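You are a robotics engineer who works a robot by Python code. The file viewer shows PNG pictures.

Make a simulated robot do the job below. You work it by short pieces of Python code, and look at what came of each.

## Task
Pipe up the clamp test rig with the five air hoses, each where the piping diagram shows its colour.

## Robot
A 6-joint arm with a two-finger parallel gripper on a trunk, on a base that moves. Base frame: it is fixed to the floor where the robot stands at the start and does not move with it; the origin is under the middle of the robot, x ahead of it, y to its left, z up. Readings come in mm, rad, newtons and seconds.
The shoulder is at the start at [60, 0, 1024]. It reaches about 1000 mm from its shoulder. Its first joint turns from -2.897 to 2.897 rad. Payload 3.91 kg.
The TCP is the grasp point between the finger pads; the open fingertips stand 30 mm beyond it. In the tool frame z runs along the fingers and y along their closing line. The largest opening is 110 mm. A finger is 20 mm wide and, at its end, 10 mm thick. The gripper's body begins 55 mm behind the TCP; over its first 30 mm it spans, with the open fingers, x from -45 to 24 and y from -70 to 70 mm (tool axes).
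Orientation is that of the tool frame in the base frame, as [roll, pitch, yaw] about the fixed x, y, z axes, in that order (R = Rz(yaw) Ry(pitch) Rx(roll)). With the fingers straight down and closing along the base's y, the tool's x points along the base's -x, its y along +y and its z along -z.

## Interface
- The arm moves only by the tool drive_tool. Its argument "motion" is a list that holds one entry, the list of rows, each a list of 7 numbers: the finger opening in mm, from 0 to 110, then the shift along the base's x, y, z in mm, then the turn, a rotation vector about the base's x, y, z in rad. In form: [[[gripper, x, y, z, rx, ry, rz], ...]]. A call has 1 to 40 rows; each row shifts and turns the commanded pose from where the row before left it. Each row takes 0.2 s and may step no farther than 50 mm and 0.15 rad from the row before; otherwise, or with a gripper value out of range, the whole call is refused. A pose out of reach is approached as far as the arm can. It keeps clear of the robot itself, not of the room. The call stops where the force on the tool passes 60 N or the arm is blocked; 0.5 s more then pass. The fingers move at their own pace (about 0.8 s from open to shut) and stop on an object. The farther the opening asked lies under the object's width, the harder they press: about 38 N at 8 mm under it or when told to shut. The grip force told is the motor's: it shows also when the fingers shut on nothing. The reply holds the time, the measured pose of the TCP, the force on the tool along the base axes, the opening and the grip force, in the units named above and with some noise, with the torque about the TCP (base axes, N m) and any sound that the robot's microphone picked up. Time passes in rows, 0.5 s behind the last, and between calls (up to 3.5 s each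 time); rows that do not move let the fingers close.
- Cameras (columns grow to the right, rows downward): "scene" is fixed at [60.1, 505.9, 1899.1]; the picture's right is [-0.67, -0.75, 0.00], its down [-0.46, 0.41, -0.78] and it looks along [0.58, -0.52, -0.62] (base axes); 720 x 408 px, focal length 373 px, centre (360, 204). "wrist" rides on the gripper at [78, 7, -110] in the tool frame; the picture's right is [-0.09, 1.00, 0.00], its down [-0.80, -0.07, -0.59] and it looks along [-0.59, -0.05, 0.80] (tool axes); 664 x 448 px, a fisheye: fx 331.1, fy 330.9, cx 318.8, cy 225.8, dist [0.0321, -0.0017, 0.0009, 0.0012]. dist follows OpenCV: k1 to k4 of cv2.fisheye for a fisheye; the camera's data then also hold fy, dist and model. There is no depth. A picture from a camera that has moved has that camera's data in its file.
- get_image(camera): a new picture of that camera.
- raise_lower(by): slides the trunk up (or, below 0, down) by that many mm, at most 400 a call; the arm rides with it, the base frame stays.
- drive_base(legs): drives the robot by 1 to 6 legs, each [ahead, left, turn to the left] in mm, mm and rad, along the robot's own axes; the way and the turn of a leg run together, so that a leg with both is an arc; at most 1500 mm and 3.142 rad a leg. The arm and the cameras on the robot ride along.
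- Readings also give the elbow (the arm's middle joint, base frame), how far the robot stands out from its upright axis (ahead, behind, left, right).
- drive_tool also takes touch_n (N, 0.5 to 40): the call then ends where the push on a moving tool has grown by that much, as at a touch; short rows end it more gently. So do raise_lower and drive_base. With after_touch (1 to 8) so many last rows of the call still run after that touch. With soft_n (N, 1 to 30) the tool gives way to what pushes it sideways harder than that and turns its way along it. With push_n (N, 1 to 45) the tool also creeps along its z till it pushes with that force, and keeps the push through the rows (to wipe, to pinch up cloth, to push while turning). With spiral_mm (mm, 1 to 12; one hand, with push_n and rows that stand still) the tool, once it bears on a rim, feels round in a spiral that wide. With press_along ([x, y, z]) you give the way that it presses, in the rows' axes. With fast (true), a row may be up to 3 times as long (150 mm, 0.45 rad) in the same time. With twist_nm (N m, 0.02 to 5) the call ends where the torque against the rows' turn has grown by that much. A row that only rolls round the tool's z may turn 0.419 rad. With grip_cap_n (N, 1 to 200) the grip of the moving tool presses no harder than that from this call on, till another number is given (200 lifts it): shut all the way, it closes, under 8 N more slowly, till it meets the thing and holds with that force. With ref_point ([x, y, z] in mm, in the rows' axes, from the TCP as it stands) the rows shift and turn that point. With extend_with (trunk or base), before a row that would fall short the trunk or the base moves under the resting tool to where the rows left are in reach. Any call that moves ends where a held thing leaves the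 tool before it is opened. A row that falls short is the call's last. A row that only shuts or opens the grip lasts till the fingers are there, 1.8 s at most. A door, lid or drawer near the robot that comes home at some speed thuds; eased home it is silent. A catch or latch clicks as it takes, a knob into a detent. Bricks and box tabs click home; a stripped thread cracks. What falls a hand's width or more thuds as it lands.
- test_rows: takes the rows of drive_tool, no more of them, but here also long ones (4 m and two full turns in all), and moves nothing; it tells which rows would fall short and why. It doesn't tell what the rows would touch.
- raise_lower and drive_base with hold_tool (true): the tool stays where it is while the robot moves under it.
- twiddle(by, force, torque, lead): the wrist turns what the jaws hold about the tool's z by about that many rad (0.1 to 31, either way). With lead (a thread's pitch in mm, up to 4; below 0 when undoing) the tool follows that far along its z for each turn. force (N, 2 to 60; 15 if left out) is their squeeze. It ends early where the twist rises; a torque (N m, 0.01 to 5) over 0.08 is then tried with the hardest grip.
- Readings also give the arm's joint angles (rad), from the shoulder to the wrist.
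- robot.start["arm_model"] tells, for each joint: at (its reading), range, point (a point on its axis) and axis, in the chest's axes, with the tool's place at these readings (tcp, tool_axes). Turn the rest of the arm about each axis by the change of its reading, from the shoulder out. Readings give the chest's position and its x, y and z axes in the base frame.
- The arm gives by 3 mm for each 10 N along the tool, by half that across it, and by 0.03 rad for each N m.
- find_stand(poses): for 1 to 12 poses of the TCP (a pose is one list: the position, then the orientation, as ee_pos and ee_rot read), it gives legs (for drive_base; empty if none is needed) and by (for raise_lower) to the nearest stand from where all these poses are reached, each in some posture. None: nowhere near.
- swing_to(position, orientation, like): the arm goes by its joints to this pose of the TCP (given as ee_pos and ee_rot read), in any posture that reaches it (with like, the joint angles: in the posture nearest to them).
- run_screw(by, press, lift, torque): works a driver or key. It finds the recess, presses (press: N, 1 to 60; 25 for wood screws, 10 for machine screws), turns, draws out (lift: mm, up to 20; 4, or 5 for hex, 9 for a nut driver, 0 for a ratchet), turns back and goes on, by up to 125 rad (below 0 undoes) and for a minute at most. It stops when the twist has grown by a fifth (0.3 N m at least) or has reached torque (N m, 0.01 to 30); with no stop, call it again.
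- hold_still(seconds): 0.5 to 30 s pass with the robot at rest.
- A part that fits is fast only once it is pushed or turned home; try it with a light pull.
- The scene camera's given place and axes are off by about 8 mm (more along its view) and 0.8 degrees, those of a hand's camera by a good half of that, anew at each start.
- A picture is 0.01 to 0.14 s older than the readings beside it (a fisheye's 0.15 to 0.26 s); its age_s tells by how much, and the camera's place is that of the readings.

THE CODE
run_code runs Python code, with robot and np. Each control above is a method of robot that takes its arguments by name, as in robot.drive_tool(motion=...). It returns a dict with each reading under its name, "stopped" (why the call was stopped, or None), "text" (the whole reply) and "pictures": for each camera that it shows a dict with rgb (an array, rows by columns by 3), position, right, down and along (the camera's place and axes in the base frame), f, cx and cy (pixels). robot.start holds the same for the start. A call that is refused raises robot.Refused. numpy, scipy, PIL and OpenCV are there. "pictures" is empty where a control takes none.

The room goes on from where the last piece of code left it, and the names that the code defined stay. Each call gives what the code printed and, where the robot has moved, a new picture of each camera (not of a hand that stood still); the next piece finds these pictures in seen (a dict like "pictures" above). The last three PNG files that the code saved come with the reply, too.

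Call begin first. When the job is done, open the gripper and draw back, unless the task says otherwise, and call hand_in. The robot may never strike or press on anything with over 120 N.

Request:
begin()

```text
The code runs in /workdir/runs/start0.
clock: 0.0
ee_pos: [270.2, -396.6, 999.4]
ee_rot: [3.141, 0.001, 3.139]
contact_force: [-0.5, 0.6, 0.3]
ft_torque: [0.01, 0.01, 0.01]
opening: 110.2
gripper_force: 0.1
joint angles: [0.937, 0.483, 0.0, 1.611, 0.0, 1.045, -0.935]
elbow: [150.6, -126.6, 1425.6]
trunk travel left (down, up): [-439.0, 101.0]
robot x, y, heading: [1.8, 1.8, 0.001]
stands out: [378.0, 280.0, 280.0, 467.0]
chest position: [0.5, -0.8, 1025.0]
chest axes: [[1.0, 0.0, -0.0003], [0.0, 1.0, 0.0012], [0.0003, -0.0012, 1.0]]
at 0 s; pictures: scene, wrist
```

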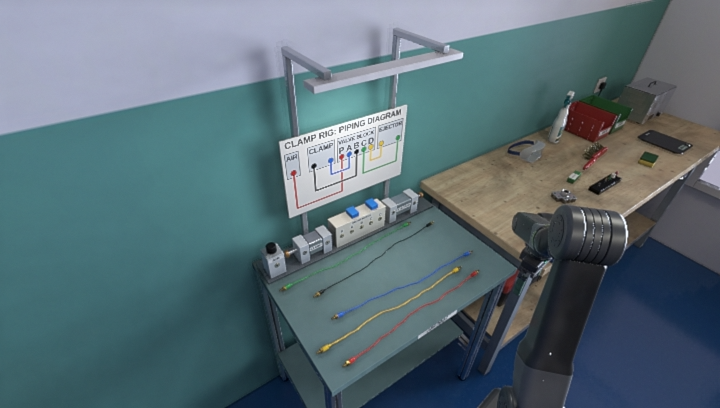

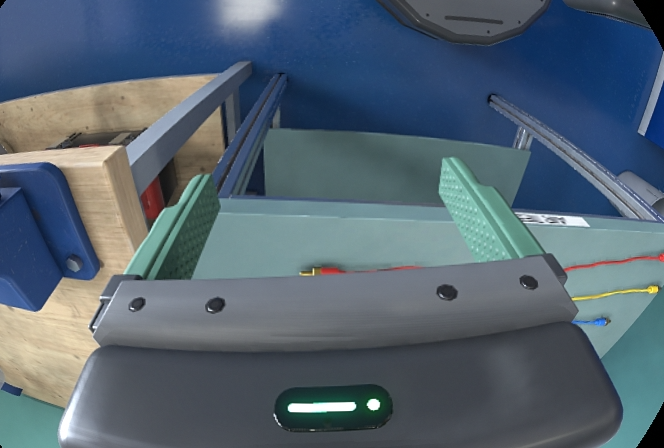

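```python
import numpy as np, cv2
from PIL import Image
s=robot.start
for k,v in s.items():
    if k!='pictures': print(k,v)
for c,p in s['pictures'].items():
    print(c,{k:v for k,v in p.items() if k!='rgb'})
im=s['pictures']['scene']['rgb']
Image.fromarray(im[90:400,230:540]).resize((1240,1240),Image.LANCZOS).save('a.png')
Image.fromarray(im[95:225,270:420]).resize((1200,1040),Image.BICUBIC).save('b.png')
```

```text
stopped None
text clock: 0.0
ee_pos: [270.2, -396.6, 999.4]
ee_rot: [3.141, 0.001, 3.139]
contact_force: [-0.5, 0.6, 0.3]
ft_torque: [0.01, 0.01, 0.01]
opening: 110.2
gripper_force: 0.1
joint angles: [0.937, 0.483, 0.0, 1.611, 0.0, 1.045, -0.935]
elbow: [150.6, -126.6, 1425.6]
trunk travel left (down, up): [-439.0, 101.0]
robot x, y, heading: [1.8, 1.8, 0.001]
stands out: [378.0, 280.0, 280.0, 467.0]
chest position: [0.5, -0.8, 1025.0]
chest axes: [[1.0, 0.0, -0.0003], [0.0, 1.0, 0.0012], [0.0003, -0.0012, 1.0]]
clock 0.0
ee_pos [270.2, -396.6, 999.4]
ee_rot [3.141, 0.001, 3.139]
contact_force [-0.5, 0.6, 0.3]
ft_torque [0.01, 0.01, 0.01]
opening 110.2
gripper_force 0.1
joint angles [0.937, 0.483, 0.0, 1.611, 0.0, 1.045, -0.935]
elbow [150.6, -126.6, 1425.6]
trunk travel left (down, up) [-439.0, 101.0]
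robot x, y, heading [1.8, 1.8, 0.001]
stands out [378.0, 280.0, 280.0, 467.0]
chest position [0.5, -0.8, 1025.0]
chest axes [[1.0, 0.0, -0.0003], [0.0, 1.0, 0.0012], [0.0003, -0.0012, 1.0]]
arm_model {'at': [0.93689, 0.48311, 0.0, 1.61024, 0.00017, 1.04598, -0.9355], 'range': [[-2.86234, 2.86234], [-1.46608, 2.05949], [0.0, 0.0], [0.03491, 2.6529], [-2.86234, 2.86234], [-2.00713, 2.00713], [-3.00197, 3.00197]], 'point': [[59.8, 1.0, -179.9], [59.7, 1.3, 0.1], [95.2, -46.9, 114.4], [151.7, -123.5, 404.3], [196.1, -184.0, 303.6], [269.3, -393.6, 181.6], [269.4, -393.8, 111.6]], 'axis': [[0.0003, -0.0012, -1.0], [0.8057, 0.5923, -0.0005], [0.0, 0.0, 0.0], [0.8057, 0.5923, -0.0005], [0.5134, -0.6987, -0.4982], [0.8058, 0.5922, -0.0003], [0.0017, -0.0029, -1.0]], 'slides': [False, False, False, False, False, False, False], 'tcp': [269.7, -394.2, -23.4], 'tool_axes': [[-1.0, 0.0014, -0.0017], [0.0014, 1.0, -0.0029], [0.0017, -0.0029, -1.0]]}
scene {'position': array([  60.1,  505.9, 1899.1]), 'right': array([-0.6657, -0.7462,  0.    ]), 'down': array([-0.4649,  0.4148, -0.7822]), 'along': array([ 0.5837, -0.5207, -0.623 ]), 'f': 372.7, 'cx': 360.0, 'cy': 204.0, 'age_s': 0.068}
wrist {'position': array([ 191.8, -390.9, 1109.2]), 'right': array([ 8.800e-02,  9.961e-01, -4.000e-04]), 'down': array([ 0.8003, -0.0705,  0.5955]), 'along': array([ 0.5931, -0.0527, -0.8034]), 'f': 331.1, 'cx': 318.8, 'cy': 225.8, 'fy': 330.9, 'dist': array([ 0.0321, -0.0017,  0.0009,  0.0012]), 'model': 'fisheye', 'age_s': 0.251}
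at 0 s; pictures: a.png, b.png
```

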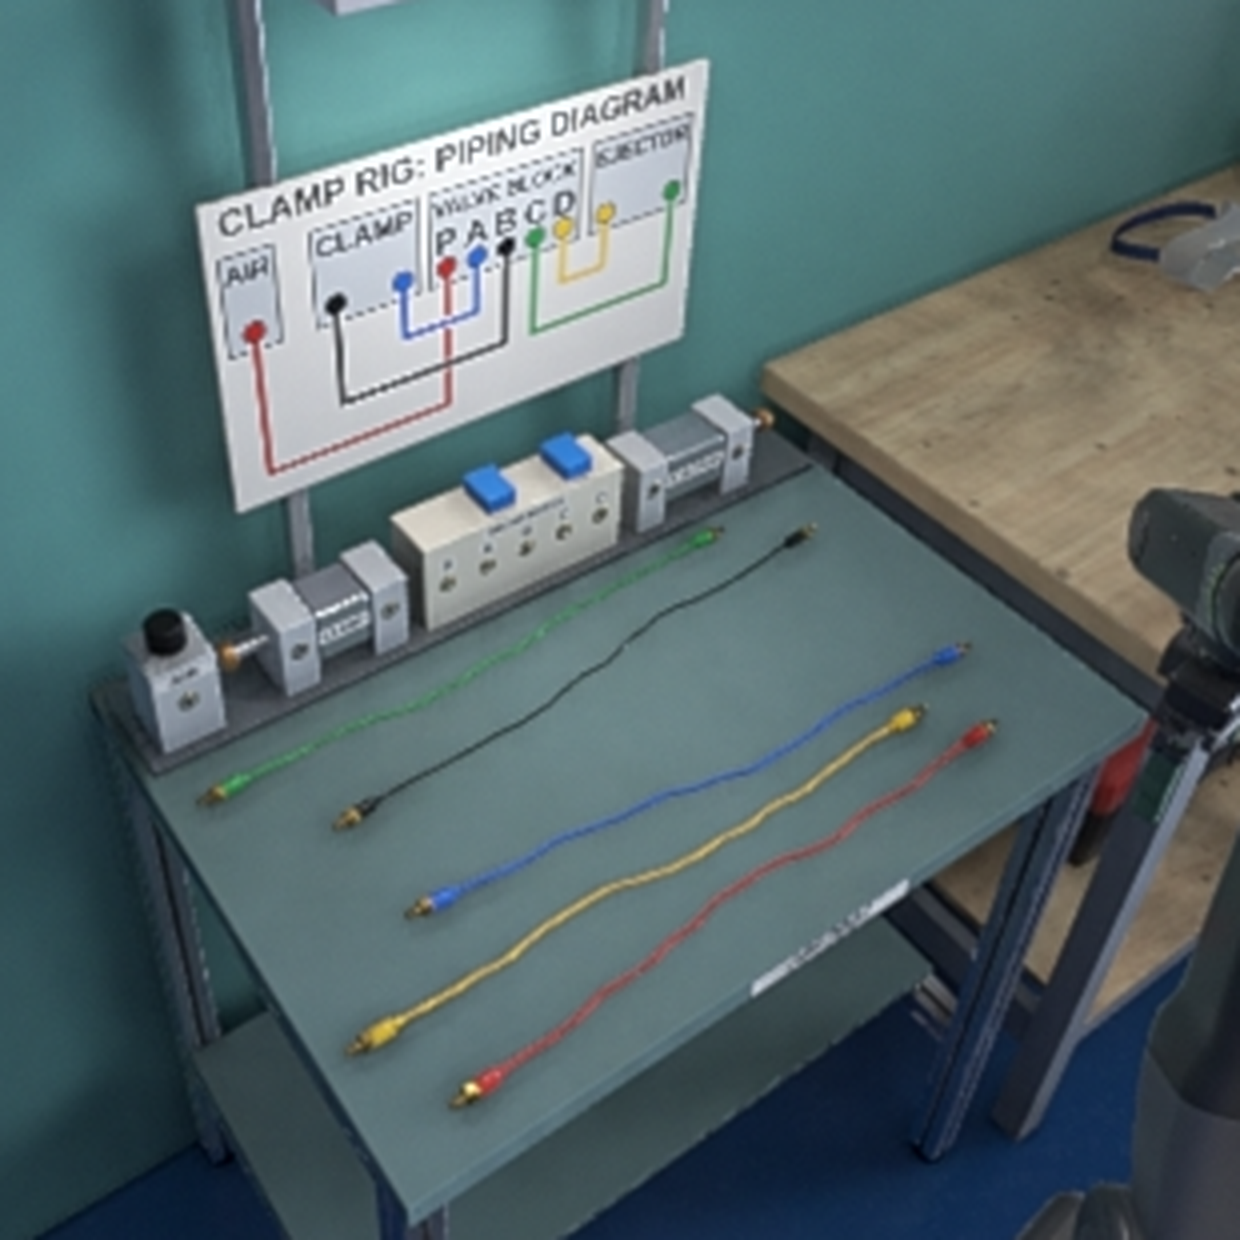

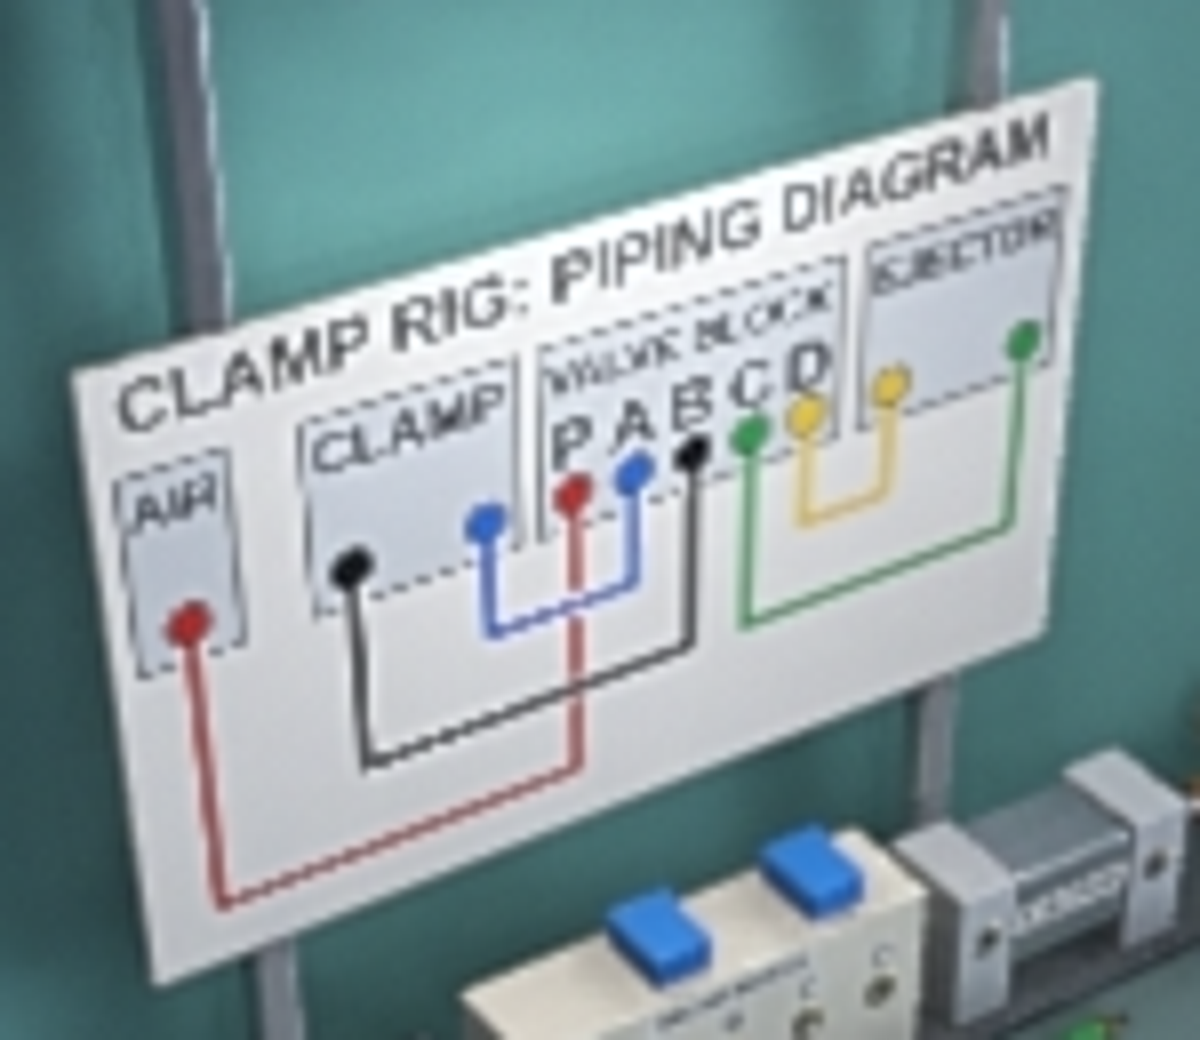

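```python
from scipy.spatial.transform import Rotation as Rot
from scipy.optimize import least_squares
np.set_printoptions(precision=2,suppress=True,linewidth=160)
def ray(p,u,v):
    if p.get('model')=='fisheye':
        x=(u-p['cx'])/p['f']; y=(v-p['cy'])/p['fy']
        td=np.hypot(x,y); k=p['dist']; t=td
        for i in range(20):
            t=td/(1+k[0]*t**2+k[1]*t**4+k[2]*t**6+k[3]*t**8)
        s=np.sin(t)/max(td,1e-9)
        d=np.array([x*s,y*s,np.cos(t)])
    else:
        d=np.array([(u-p['cx'])/p['f'],(v-p['cy'])/p['f'],1.]); d/=np.linalg.norm(d)
    D=d[0]*np.array(p['right'])+d[1]*np.array(p['down'])+d[2]*np.array(p['along'])
    return np.array(p['position'],float),D/np.linalg.norm(D)
def proj(p,X):
    X=np.asarray(X,float); d=X-np.array(p['position'])
    x=d@np.array(p['right']);y=d@np.array(p['down']);z=d@np.array(p['along'])
    if p.get('model')=='fisheye':
        r=np.hypot(x,y); t=np.arctan2(r,z);k=p['dist']
        td=t*(1+k[0]*t**2+k[1]*t**4+k[2]*t**6+k[3]*t**8)
        return np.stack([p['cx']+p['f']*td*x/np.maximum(r,1e-9),p['cy']+p['fy']*td*y/np.maximum(r,1e-9)],-1)
    return np.stack([p['cx']+p['f']*x/z,p['cy']+p['f']*y/z],-1)
def onplane(p,u,v,val,ax=2):
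    o,d=ray(p,u,v); return o+d*(val-o[ax])/d[ax]
def tri(obs):
    A=np.zeros((3,3));b=np.zeros(3);rs=[]
    for p,u,v in obs:
        o,d=ray(p,u,v);M=np.eye(3)-np.outer(d,d);A+=M;b+=M@o;rs.append((M,o))
    X=np.linalg.solve(A,b)
    return X,[round(float(np.linalg.norm(M@(X-o))),2) for M,o in rs]
S0=s['pictures']['scene'];W0=s['pictures']['wrist']
print(tri([(S0,230+995/4,90+722/4),(W0,301,272)]))
print(tri([(S0,230+1150/4,90+712/4),(W0,217,198)]))
X,_=tri([(S0,230+995/4,90+722/4),(W0,301,272)])
zt=X[2]-5
for n,(u,v) in dict(c1=(410,1215),c2=(1150,712),c3=(90,695),c4=(810,465),gL=(200,800),gR=(722,530),kL=(335,825),kR=(815,527),bL=(407,912),bR=(970,647),yL=(348,1048),yR=(925,708),rL=(452,1102),rR=(995,722),air=(165,755),vb1=(428,630),vb2=(620,545)).items():
    print(n,onplane(S0,230+u/4,90+v/4,zt))
```

```text
(array([ 455.78, -436.5 ,  843.8 ]), [4.51, 4.51])
(array([ 339.48, -495.49,  889.72]), [19.08, 19.08])
c1 [471.38 241.71 838.8 ]
c2 [ 371.68 -564.89  838.8 ]
c3 [1053.5   167.34  838.8 ]
c4 [ 822.57 -614.59  838.8 ]
gL [877.36 156.45 838.8 ]
gR [ 813.76 -457.3   838.8 ]
kL [775.84  83.35 838.8 ]
kR [ 750.37 -535.69  838.8 ]
bL [665.05  91.17 838.8 ]
bR [ 533.94 -509.81  838.8 ]
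yL [600.57 199.39 838.8 ]
yR [ 515.36 -411.31  838.8 ]
rL [514.9 167.6 838.8]
rR [ 461.44 -445.78  838.8 ]
air [942.43 152.66 838.8 ]
vb1 [ 906.98 -126.81  838.8 ]
vb2 [ 869.61 -358.54  838.8 ]
at 0 s; pictures: none, as the robot has not moved
```

```python
st={'r':s,'g':110}
LOG=[]
def cur():
    r=st['r']; return np.array(r['ee_pos'],float),Rot.from_euler('xyz',r['ee_rot'])
def rep(r,tag=''):
    st['r']=r
    print(tag,'t',r['clock'],'pos',r['ee_pos'],'rot',r['ee_rot'],'F',r['contact_force'],'T',r['ft_torque'],'op',r['opening'],'gf',r['gripper_force'],'stop',r['stopped'])
    known=('clock','ee_pos','ee_rot','contact_force','ft_torque','opening','gripper_force','joint angles','elbow','trunk travel','robot x','stands out','chest ')
    ex=[l for l in r['text'].split('\n') if l and not l.startswith(known)]
    if ex: print('   ',ex)
    return r
def TR(yaw=0,tilt=0,roll=0):
    # yaw deg: direction in which tool -x points; tilt deg: fingers lean that way
    return Rot.from_euler('z',yaw,degrees=True)*Rot.from_euler('x',roll,degrees=True)*Rot.from_euler('y',-tilt,degrees=True)*Rot.from_matrix(np.diag([-1.,1,-1]))
def rows_to(p0,R0,p1,R1,g,step=40,astep=0.12):
    dp=np.array(p1,float)-p0; dr=(R1*R0.inv()).as_rotvec()
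    n=int(max(1,np.ceil(np.linalg.norm(dp)/step),np.ceil(np.linalg.norm(dr)/astep)))
    return [[float(g)]+list(map(float,dp/n))+list(map(float,dr/n)) for i in range(n)]
def go(p=None,R=None,g=None,step=40,astep=0.12,tag='go',**kw):
    p0,R0=cur()
    if p is None:p=p0
    if R is None:R=R0
    if g is not None: st['g']=g
    rows=rows_to(p0,R0,p,R,st['g'],step,astep)
    while rows:
        r=robot.drive_tool(motion=[rows[:40]],**kw); rows=rows[40:]
        if r['stopped']: break
    return rep(r,tag)
def test(p,R):
    p0,R0=cur()
    r=robot.test_rows(motion=[rows_to(p0,R0,p,R,st['g'],200,0.3)])
    print(r['text'])
def pic(c='wrist'):
    r=robot.get_image(camera=c)
    p=r['pictures'][c]
    if 'ee_pos' in r:
        p['ee_pos']=r['ee_pos'];p['ee_rot']=r['ee_rot']
    return p
def crop(p,x0,y0,x1,y1,k,name='a.png',grid=None):
    im=p['rgb'] if isinstance(p,dict) else p
    x0,y0,x1,y1=[int(v) for v in (max(x0,0),max(y0,0),min(x1,im.shape[1]),min(y1,im.shape[0]))]
    o=cv2.resize(im[y0:y1,x0:x1],None,fx=k,fy=k,interpolation=cv2.INTER_CUBIC)
    if grid:
        for x in range((x0//grid+1)*grid,x1,grid):
            X=int((x-x0+.5)*k); cv2.line(o,(X,0),(X,10),(255,255,0),1); cv2.putText(o,str(x),(X-12,22),0,0.4,(255,255,0),1)
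        for y in range((y0//grid+1)*grid,y1,grid):
            Y=int((y-y0+.5)*k); cv2.line(o,(0,Y),(10,Y),(255,255,0),1); cv2.putText(o,str(y),(12,Y+4),0,0.4,(255,255,0),1)
    if name: Image.fromarray(o).save(name)
    return o
print(TR(0,20).as_matrix())
test([450,-300,1150],TR(0,10))
go([350,-380,1150],TR(0,0))
go([600,-180,1200],TR(0,0))
W1=pic(); print({k:v for k,v in W1.items() if k!='rgb'})
print(st['r']['joint angles'])
```

```text
[[-0.94  0.    0.34]
 [ 0.    1.    0.  ]
 [-0.34  0.   -0.94]]
every row is in reach
go t 2.2 pos [350.5, -379.4, 1151.0] rot [3.141, -0.001, 3.139] F [0.5, -0.4, 0.7] T [0.02, 0.0, -0.01] op 110.2 gf 0.0 stop None
    ["joints allow a turn about the tool's z of: [3.665, -2.094]"]
go t 5.1 pos [599.3, -180.3, 1197.9] rot [3.141, -0.001, 3.139] F [0.0, 0.9, 0.4] T [0.01, 0.02, 0.02] op 110.2 gf 0.1 stop None
    ["joints allow a turn about the tool's z of: [3.142, -2.793]"]
{'position': array([ 520.8, -173. , 1309.8]), 'right': array([ 0.09,  1.  , -0.  ]), 'down': array([ 0.8 , -0.07,  0.6 ]), 'along': array([ 0.59, -0.05, -0.8 ]), 'f': 331.1, 'cx': 318.8, 'cy': 225.8, 'fy': 330.9, 'dist': array([ 0.03, -0.  ,  0.  ,  0.  ]), 'model': 'fisheye', 'age_s': 0.22}
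[0.206, 0.593, 0.0, 0.848, 0.0, 1.698, -0.204]
at 5 s; pictures: scene, wrist
```

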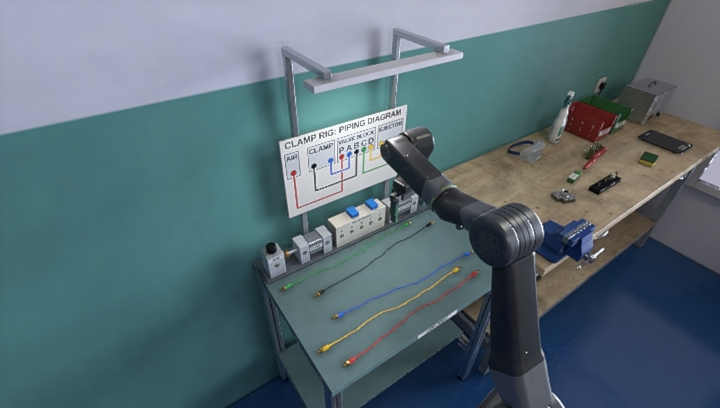

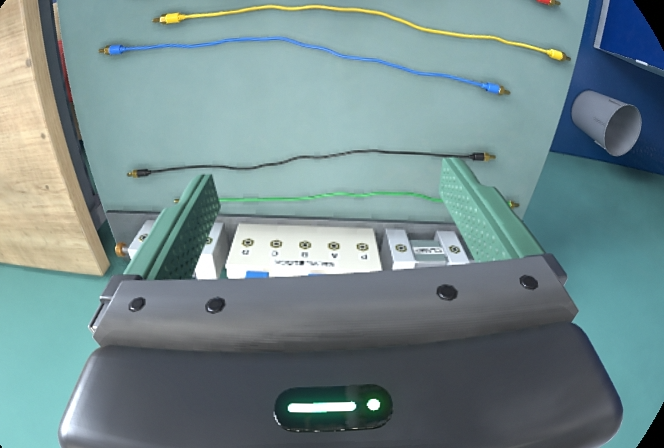

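```python
np.set_printoptions(precision=3,suppress=True,linewidth=160)
go([620,-200,1050],TR(-8,35))
robot.hold_still(seconds=0.5)
W2=pic(); print({k:v for k,v in W2.items() if k!='rgb'})
crop(W2,0,0,664,300,2,'a.png',grid=50)
print(st['r']['joint angles'])
```

```text
go t 6.8 pos [618.3, -200.4, 1051.0] rot [-3.133, 0.615, 3.013] F [-0.2, -0.6, -0.3] T [0.0, 0.0, 0.03] op 110.2 gf 0.0 stop None
    ["joints allow a turn about the tool's z of: [3.142, -2.793]"]
{'position': array([ 494.2, -173.8, 1096.4]), 'right': array([0.204, 0.978, 0.043]), 'down': array([ 0.303, -0.105,  0.947]), 'along': array([ 0.931, -0.18 , -0.318]), 'f': 331.1, 'cx': 318.8, 'cy': 225.8, 'fy': 330.9, 'dist': array([ 0.032, -0.002,  0.001,  0.001]), 'model': 'fisheye', 'age_s': 0.243}
[0.255, 0.518, 0.0, 1.484, 0.126, 0.531, -0.213]
at 7 s; pictures: scene, wrist, a.png
```

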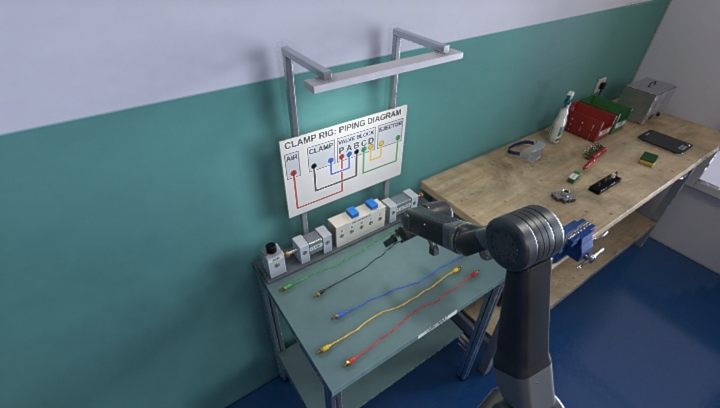

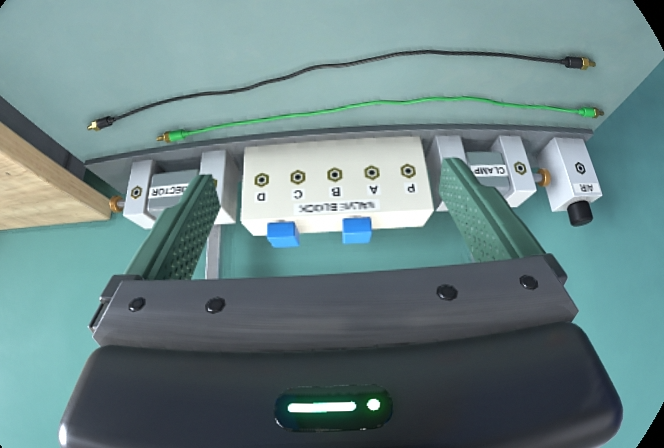

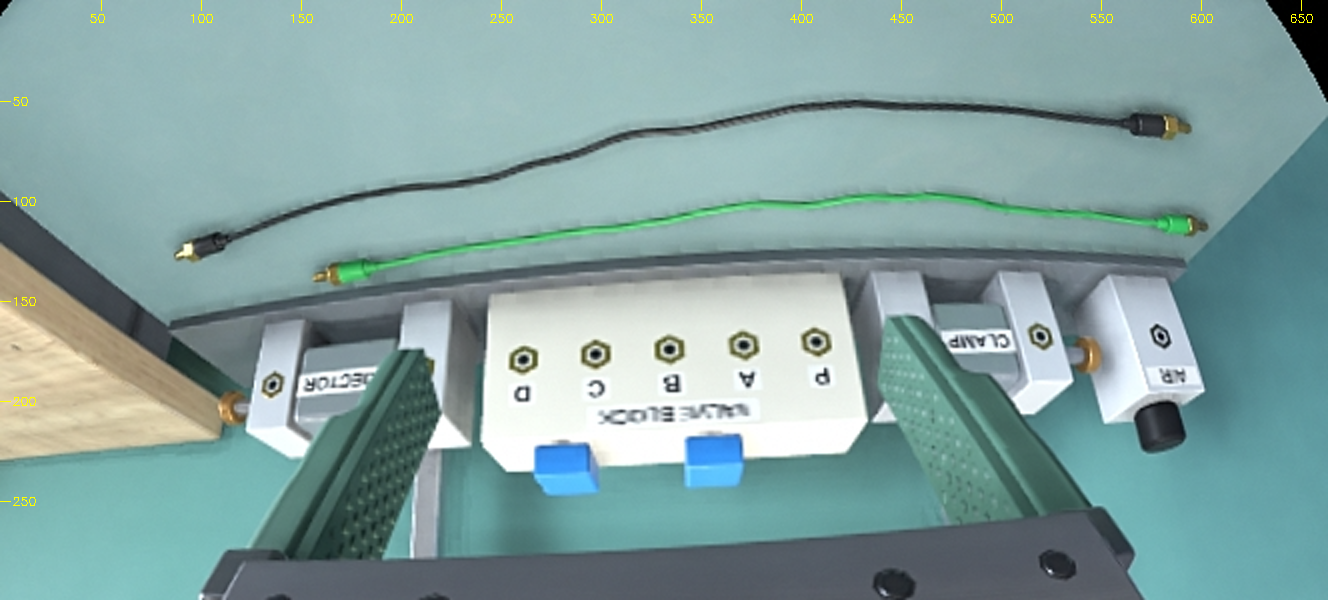

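```python
crop(W1,200,200,480,290,5,'a.png',grid=20)
a={'D':(246,243),'C':(276,244),'B':(305,245),'A':(334,246),'P':(362,247)}
b={'D':(261.5,179.5),'C':(297.5,177),'B':(334.5,174.5),'A':(371.5,172.5),'P':(407.5,170.5)}
for k in a: print(k,tri([(W1,*a[k]),(W2,*b[k])]))
print(tri([(W1,495,157),(W2,595,64)]))
print(tri([(W1,128,174),(W2,87,127)]))
print(tri([(W1,521,205),(W2,603,113)]))
r=robot.get_image(camera='wrist'); print(r.keys())
```

```text
D (array([ 841.36 , -314.835,  908.729]), [3.37, 3.37])
C (array([ 845.226, -267.657,  910.716]), [2.01, 2.01])
B (array([ 850.268, -222.367,  911.536]), [1.84, 1.84])
A (array([ 855.458, -177.424,  912.401]), [1.63, 1.63])
P (array([ 861.69 , -133.221,  912.141]), [1.82, 1.82])
(array([738.973,  90.727, 862.343]), [1.45, 1.45])
(array([ 721.401, -519.007,  850.026]), [1.09, 1.09])
(array([840.67 , 168.589, 857.634]), [0.56, 0.56])
dict_keys(['stopped', 'text', 'taken', 'pictures'])
at 7 s; pictures: a.png
```

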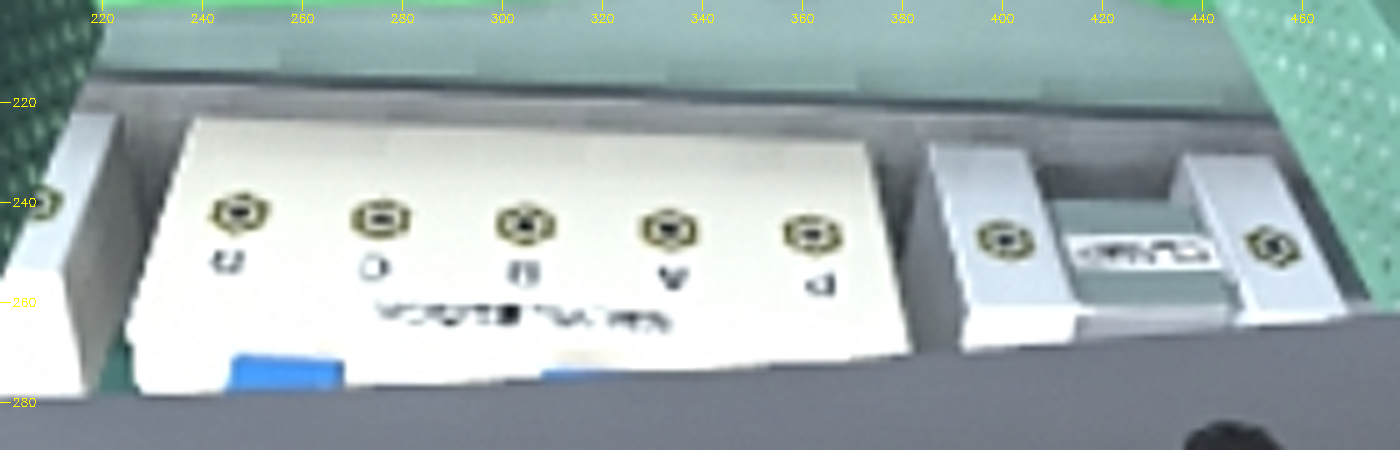

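```python
go([450,-180,1200],TR(-6,-15))
robot.hold_still(seconds=0.5)
W3=pic()
crop(W3,0,0,664,300,2,'a.png',grid=50)
```

```text
go t 9.3 pos [451.7, -177.9, 1198.1] rot [-3.139, -0.263, 3.036] F [-0.1, 0.3, 0.2] T [-0.04, 0.0, 0.01] op 110.2 gf 0.0 stop None
    ["joints allow a turn about the tool's z of: [3.142, -2.793]"]
at 10 s; pictures: scene, wrist, a.png
```

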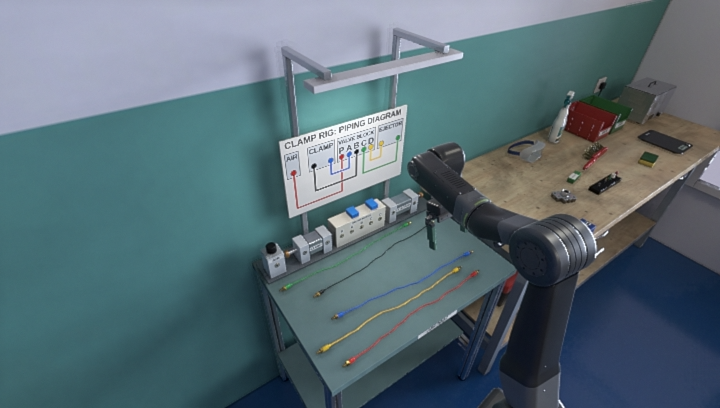

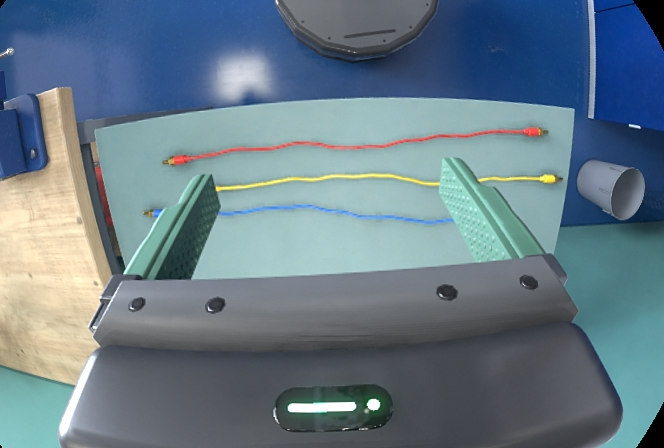

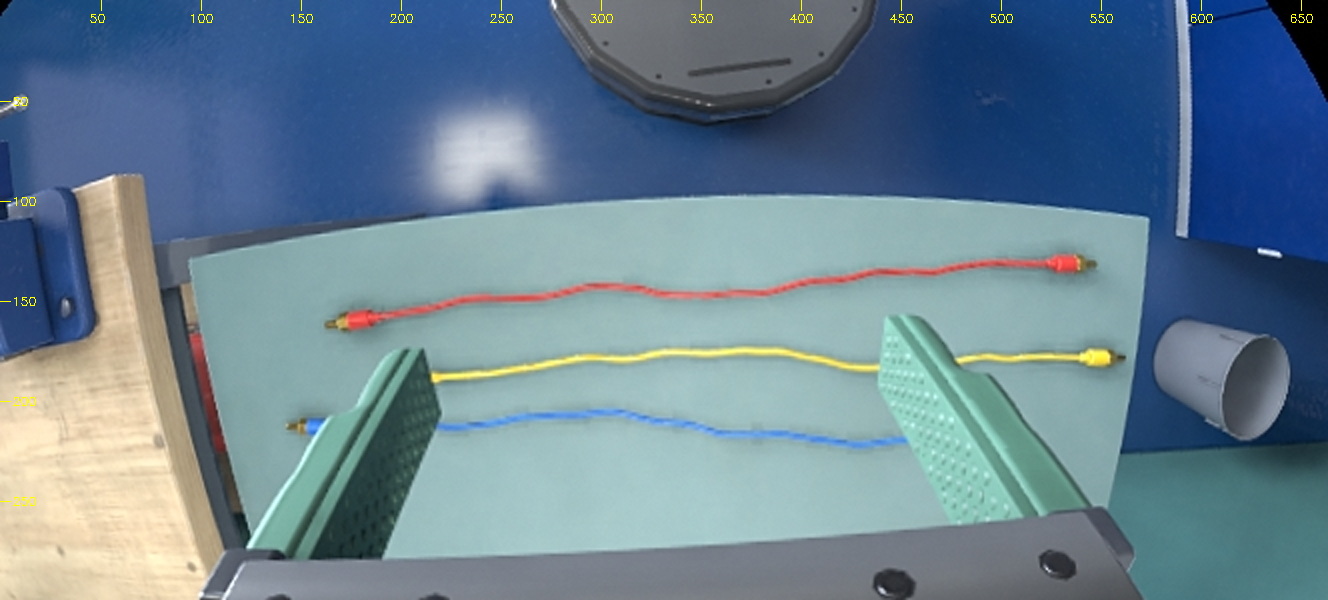

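```python
for n,(u,v) in dict(fr=(95,129),fm=(350,98),fl=(573,108),rR=(162,161),rL=(548,132),yL=(562,179),bR=(143,212)).items():
    print(n,onplane(W3,u,v,848))
print('bench',onplane(W3,57,87,900),onplane(W3,71,87,860))
print(tri([(W3,562,179),(W1,571,58)]),tri([(W3,143,212),(W1,99,50)]))
print(onplane(W3,355,61,0),onplane(W3,355,53,150))
r=rep(robot.drive_base(legs=[[0,-160,0]]))
print(r['robot x, y, heading'],r['chest position'])
```

```text
fr [ 348.837 -550.786  848.   ]
fm [ 404.81  -135.229  848.   ]
fl [455.342 239.3   848.   ]
rR [ 434.409 -437.747  848.   ]
rL [491.902 182.214 848.   ]
yL [575.779 213.454 848.   ]
bR [ 508.664 -503.601  848.   ]
bench [ 266.932 -566.403  900.   ] [ 266.057 -571.487  860.   ]
(array([569.962, 200.923, 865.537]), [1.12, 1.12]) (array([ 508.45 , -501.711,  847.979]), [1.56, 1.56])
[262.856 -33.626   0.   ] [251.117 -43.6   150.   ]
 t 11.5 pos [451.4, -337.9, 1198.2] rot [-3.139, -0.263, 3.038] F [-0.3, 0.0, -0.4] T [-0.03, -0.01, 0.03] op 110.2 gf 0.0 stop None
[-0.4, -157.8, 0.005] [0.6, -160.1, 1024.6]
at 11 s; pictures: scene, wrist
```

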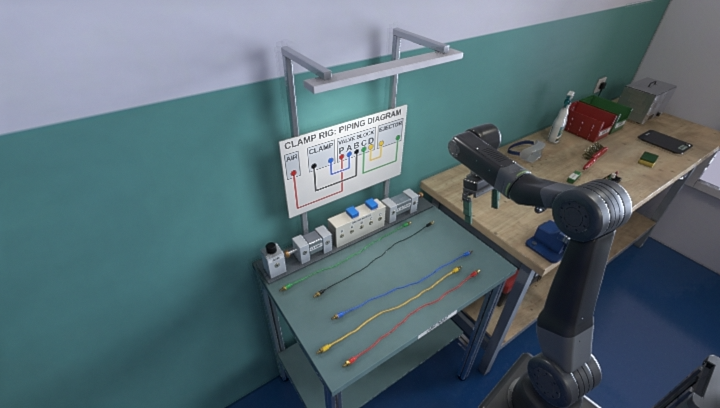

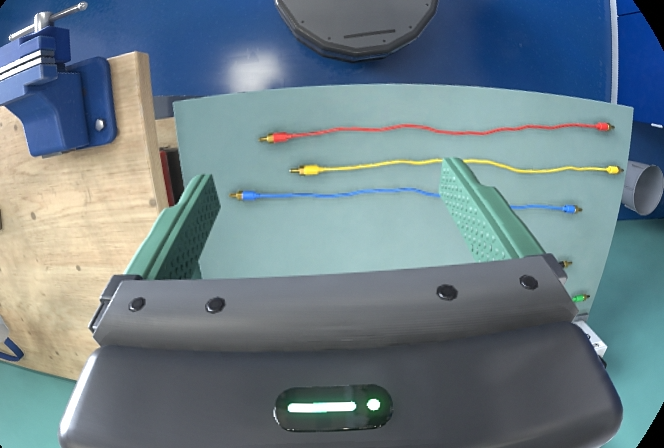

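```python
r=rep(robot.drive_base(legs=[[65,0,0]]))
print(r['robot x, y, heading'],r['chest position'])
for p,R in [([860,120,925],TR(-7,25)),([790,-490,925],TR(-7,25)),([840,140,875],TR(83,25)),([720,-490,875],TR(-97,25)),([435,-410,875],TR(-97,25)),([490,160,875],TR(83,25))]:
    test(p,R)
```

```text
t 12.8 pos [518.2, -338.1, 1198.8] rot [-3.139, -0.265, 3.036] F [-0.1, -0.4, -0.6] T [0.0, -0.02, -0.02] op 110.2 gf 0.0 stop None
[66.1, -156.8, -0.004] [65.9, -161.3, 1024.4]
every row is in reach
every row is in reach
every row is in reach
every row is in reach
every row is in reach
every row is in reach
at 13 s; pictures: scene, wrist
```

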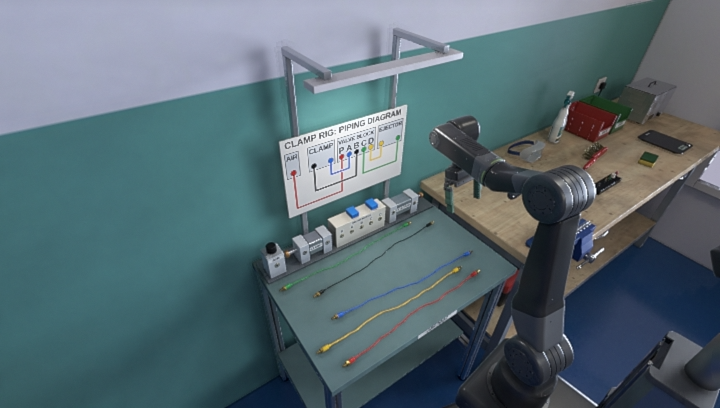

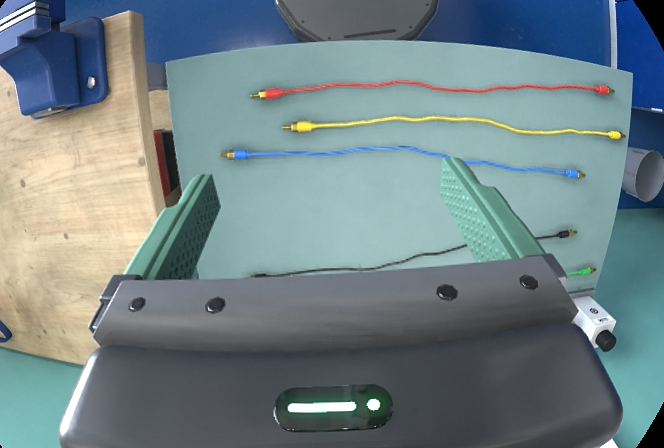

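```python
def snap():
    r=robot.hold_still(seconds=0.5); st['r']=r
    p=pic(); p['ee_pos']=np.array(r['ee_pos']);p['ee_rot']=np.array(r['ee_rot']); p['op']=r['opening']
    return p
def goq(*a,**k):
    import io,contextlib
    b=io.StringIO()
    with contextlib.redirect_stdout(b): r=go(*a,**k)
    if r['stopped']: print(b.getvalue())
    return r
V=[]
def fx(y): return 850+0.113*(y+222)
for y,dx,z,R in [(-430,-95,965,TR(-7,30)),(-330,-95,965,TR(-7,30)),(-220,-95,965,TR(-7,30)),(-70,-95,965,TR(-7,30)),(70,-95,965,TR(-7,30))]:
    r=goq([fx(y)+dx,y,z],R)
    if r['stopped']: break
    V.append(snap()); print(V[-1]['ee_pos'],V[-1]['ee_rot'])
def sheet(ps,name,box=(0,0,664,300),k=1,cols=2):
    ims=[crop(p,*box,k,None) for p in ps]
    while len(ims)%cols: ims.append(np.zeros_like(ims[0]))
    Image.fromarray(np.vstack([np.hstack(ims[i:i+cols]) for i in range(0,len(ims),cols)])).save(name)
sheet(V,'a.png')
crop(V[2],200,100,480,280,5,'b.png',grid=20)
```

```text
[ 731.6 -430.4  964.2] [-3.141  0.52   3.018]
[ 741.8 -329.1  966.8] [-3.14   0.532  3.019]
[ 755.5 -221.4  964.5] [3.138 0.519 3.023]
[771.8 -68.1 964.7] [-3.134  0.524  3.019]
[788.   70.4 963.7] [3.139 0.52  3.021]
at 23 s; pictures: scene, wrist, a.png, b.png
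```

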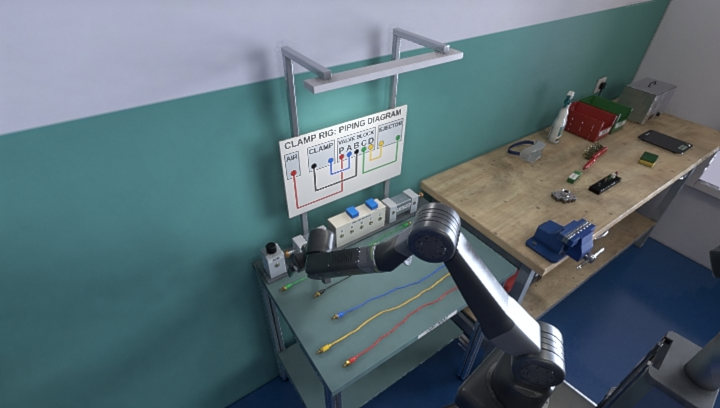

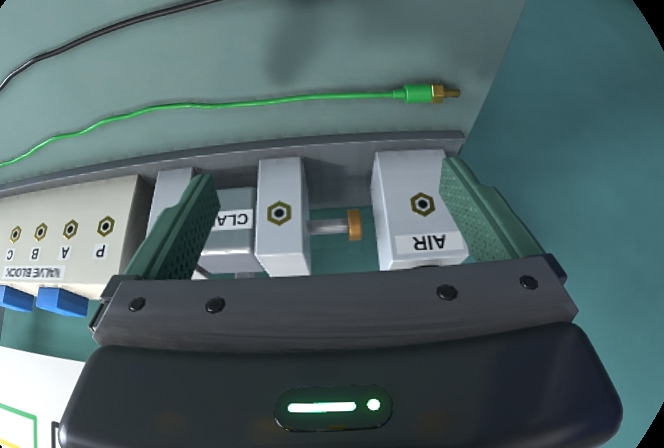

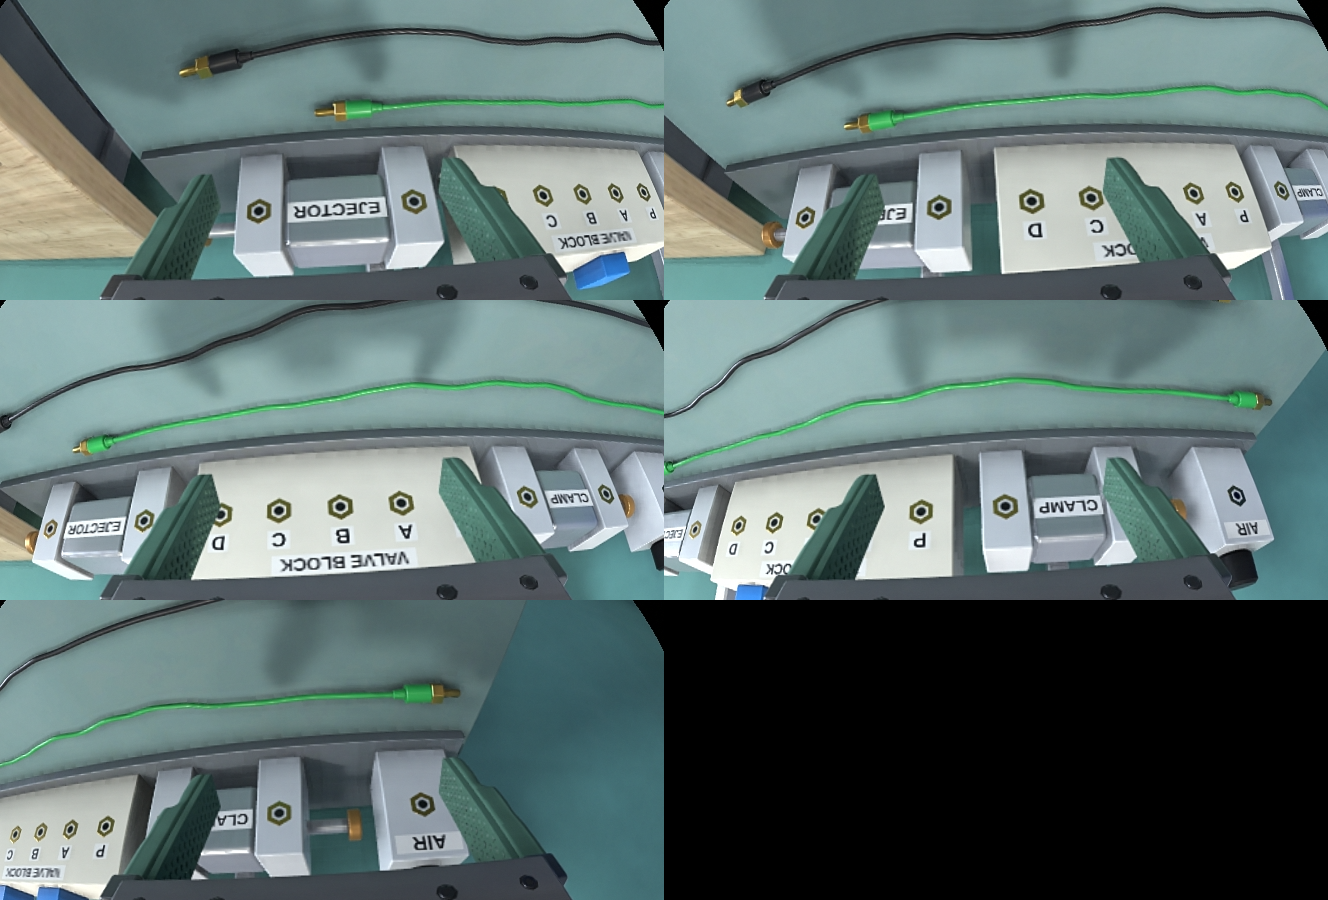

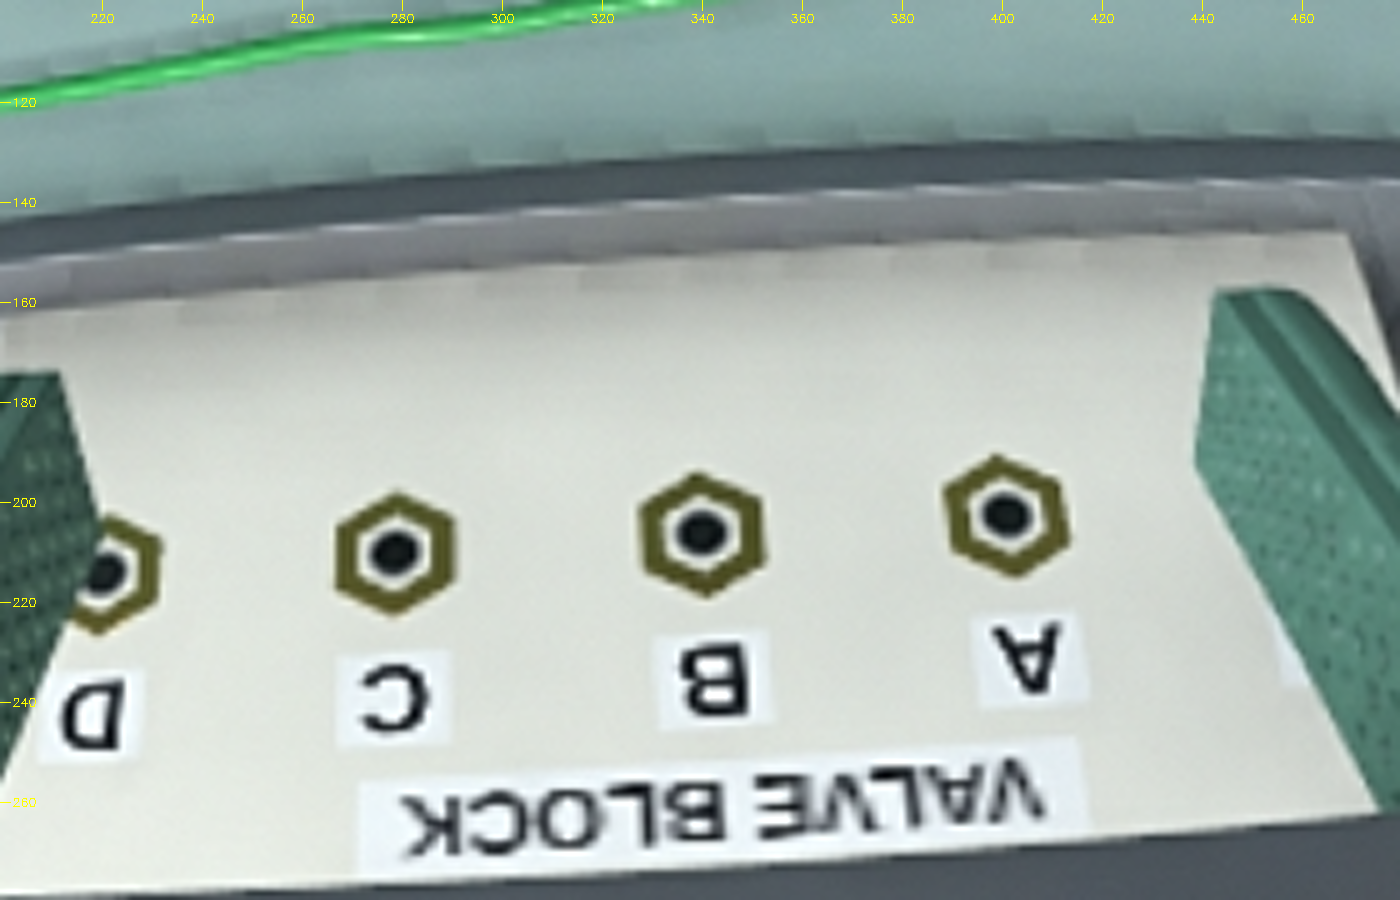

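```python
for p,R in [([770,20,975],TR(-45,25)),([760,-120,990],TR(-40,10,20)),([760,-220,1010],TR(-7,-5)),([740,-260,975],TR(35,25)),([730,-380,985],TR(25,20,-20)),([720,-220,975],TR(-7,25,30)),([720,-220,975],TR(-7,25,-30)),([660,-220,960],TR(-7,40)),([740,-400,975],TR(-45,20))]:
    r=goq(p,R)
    if r['stopped']: break
    V.append(snap()); print(V[-1]['ee_pos'],V[-1]['ee_rot'])
sheet(V[5:],'a.png')
```

```text
[769.2  19.5 975.9] [3.137 0.44  2.352]
[ 760.5 -121.5  990.5] [2.788 0.165 2.38 ]
[ 759.2 -220.5 1010.7] [ 3.141 -0.087  3.026]
[ 740.5 -260.4  972.9] [-3.138  0.434 -2.535]
[ 730.  -380.7  986.1] [-2.775  0.325 -2.578]
[ 719.7 -218.   974.3] [2.569 0.373 2.786]
[ 720.  -219.2  975.3] [-2.574  0.374 -3.035]
[ 669.6 -219.4  963.6] [-3.03   0.651  3.077]
[ 741.3 -401.5  974.2] [3.14  0.354 2.357]
at 44 s; pictures: scene, wrist, a.png
```

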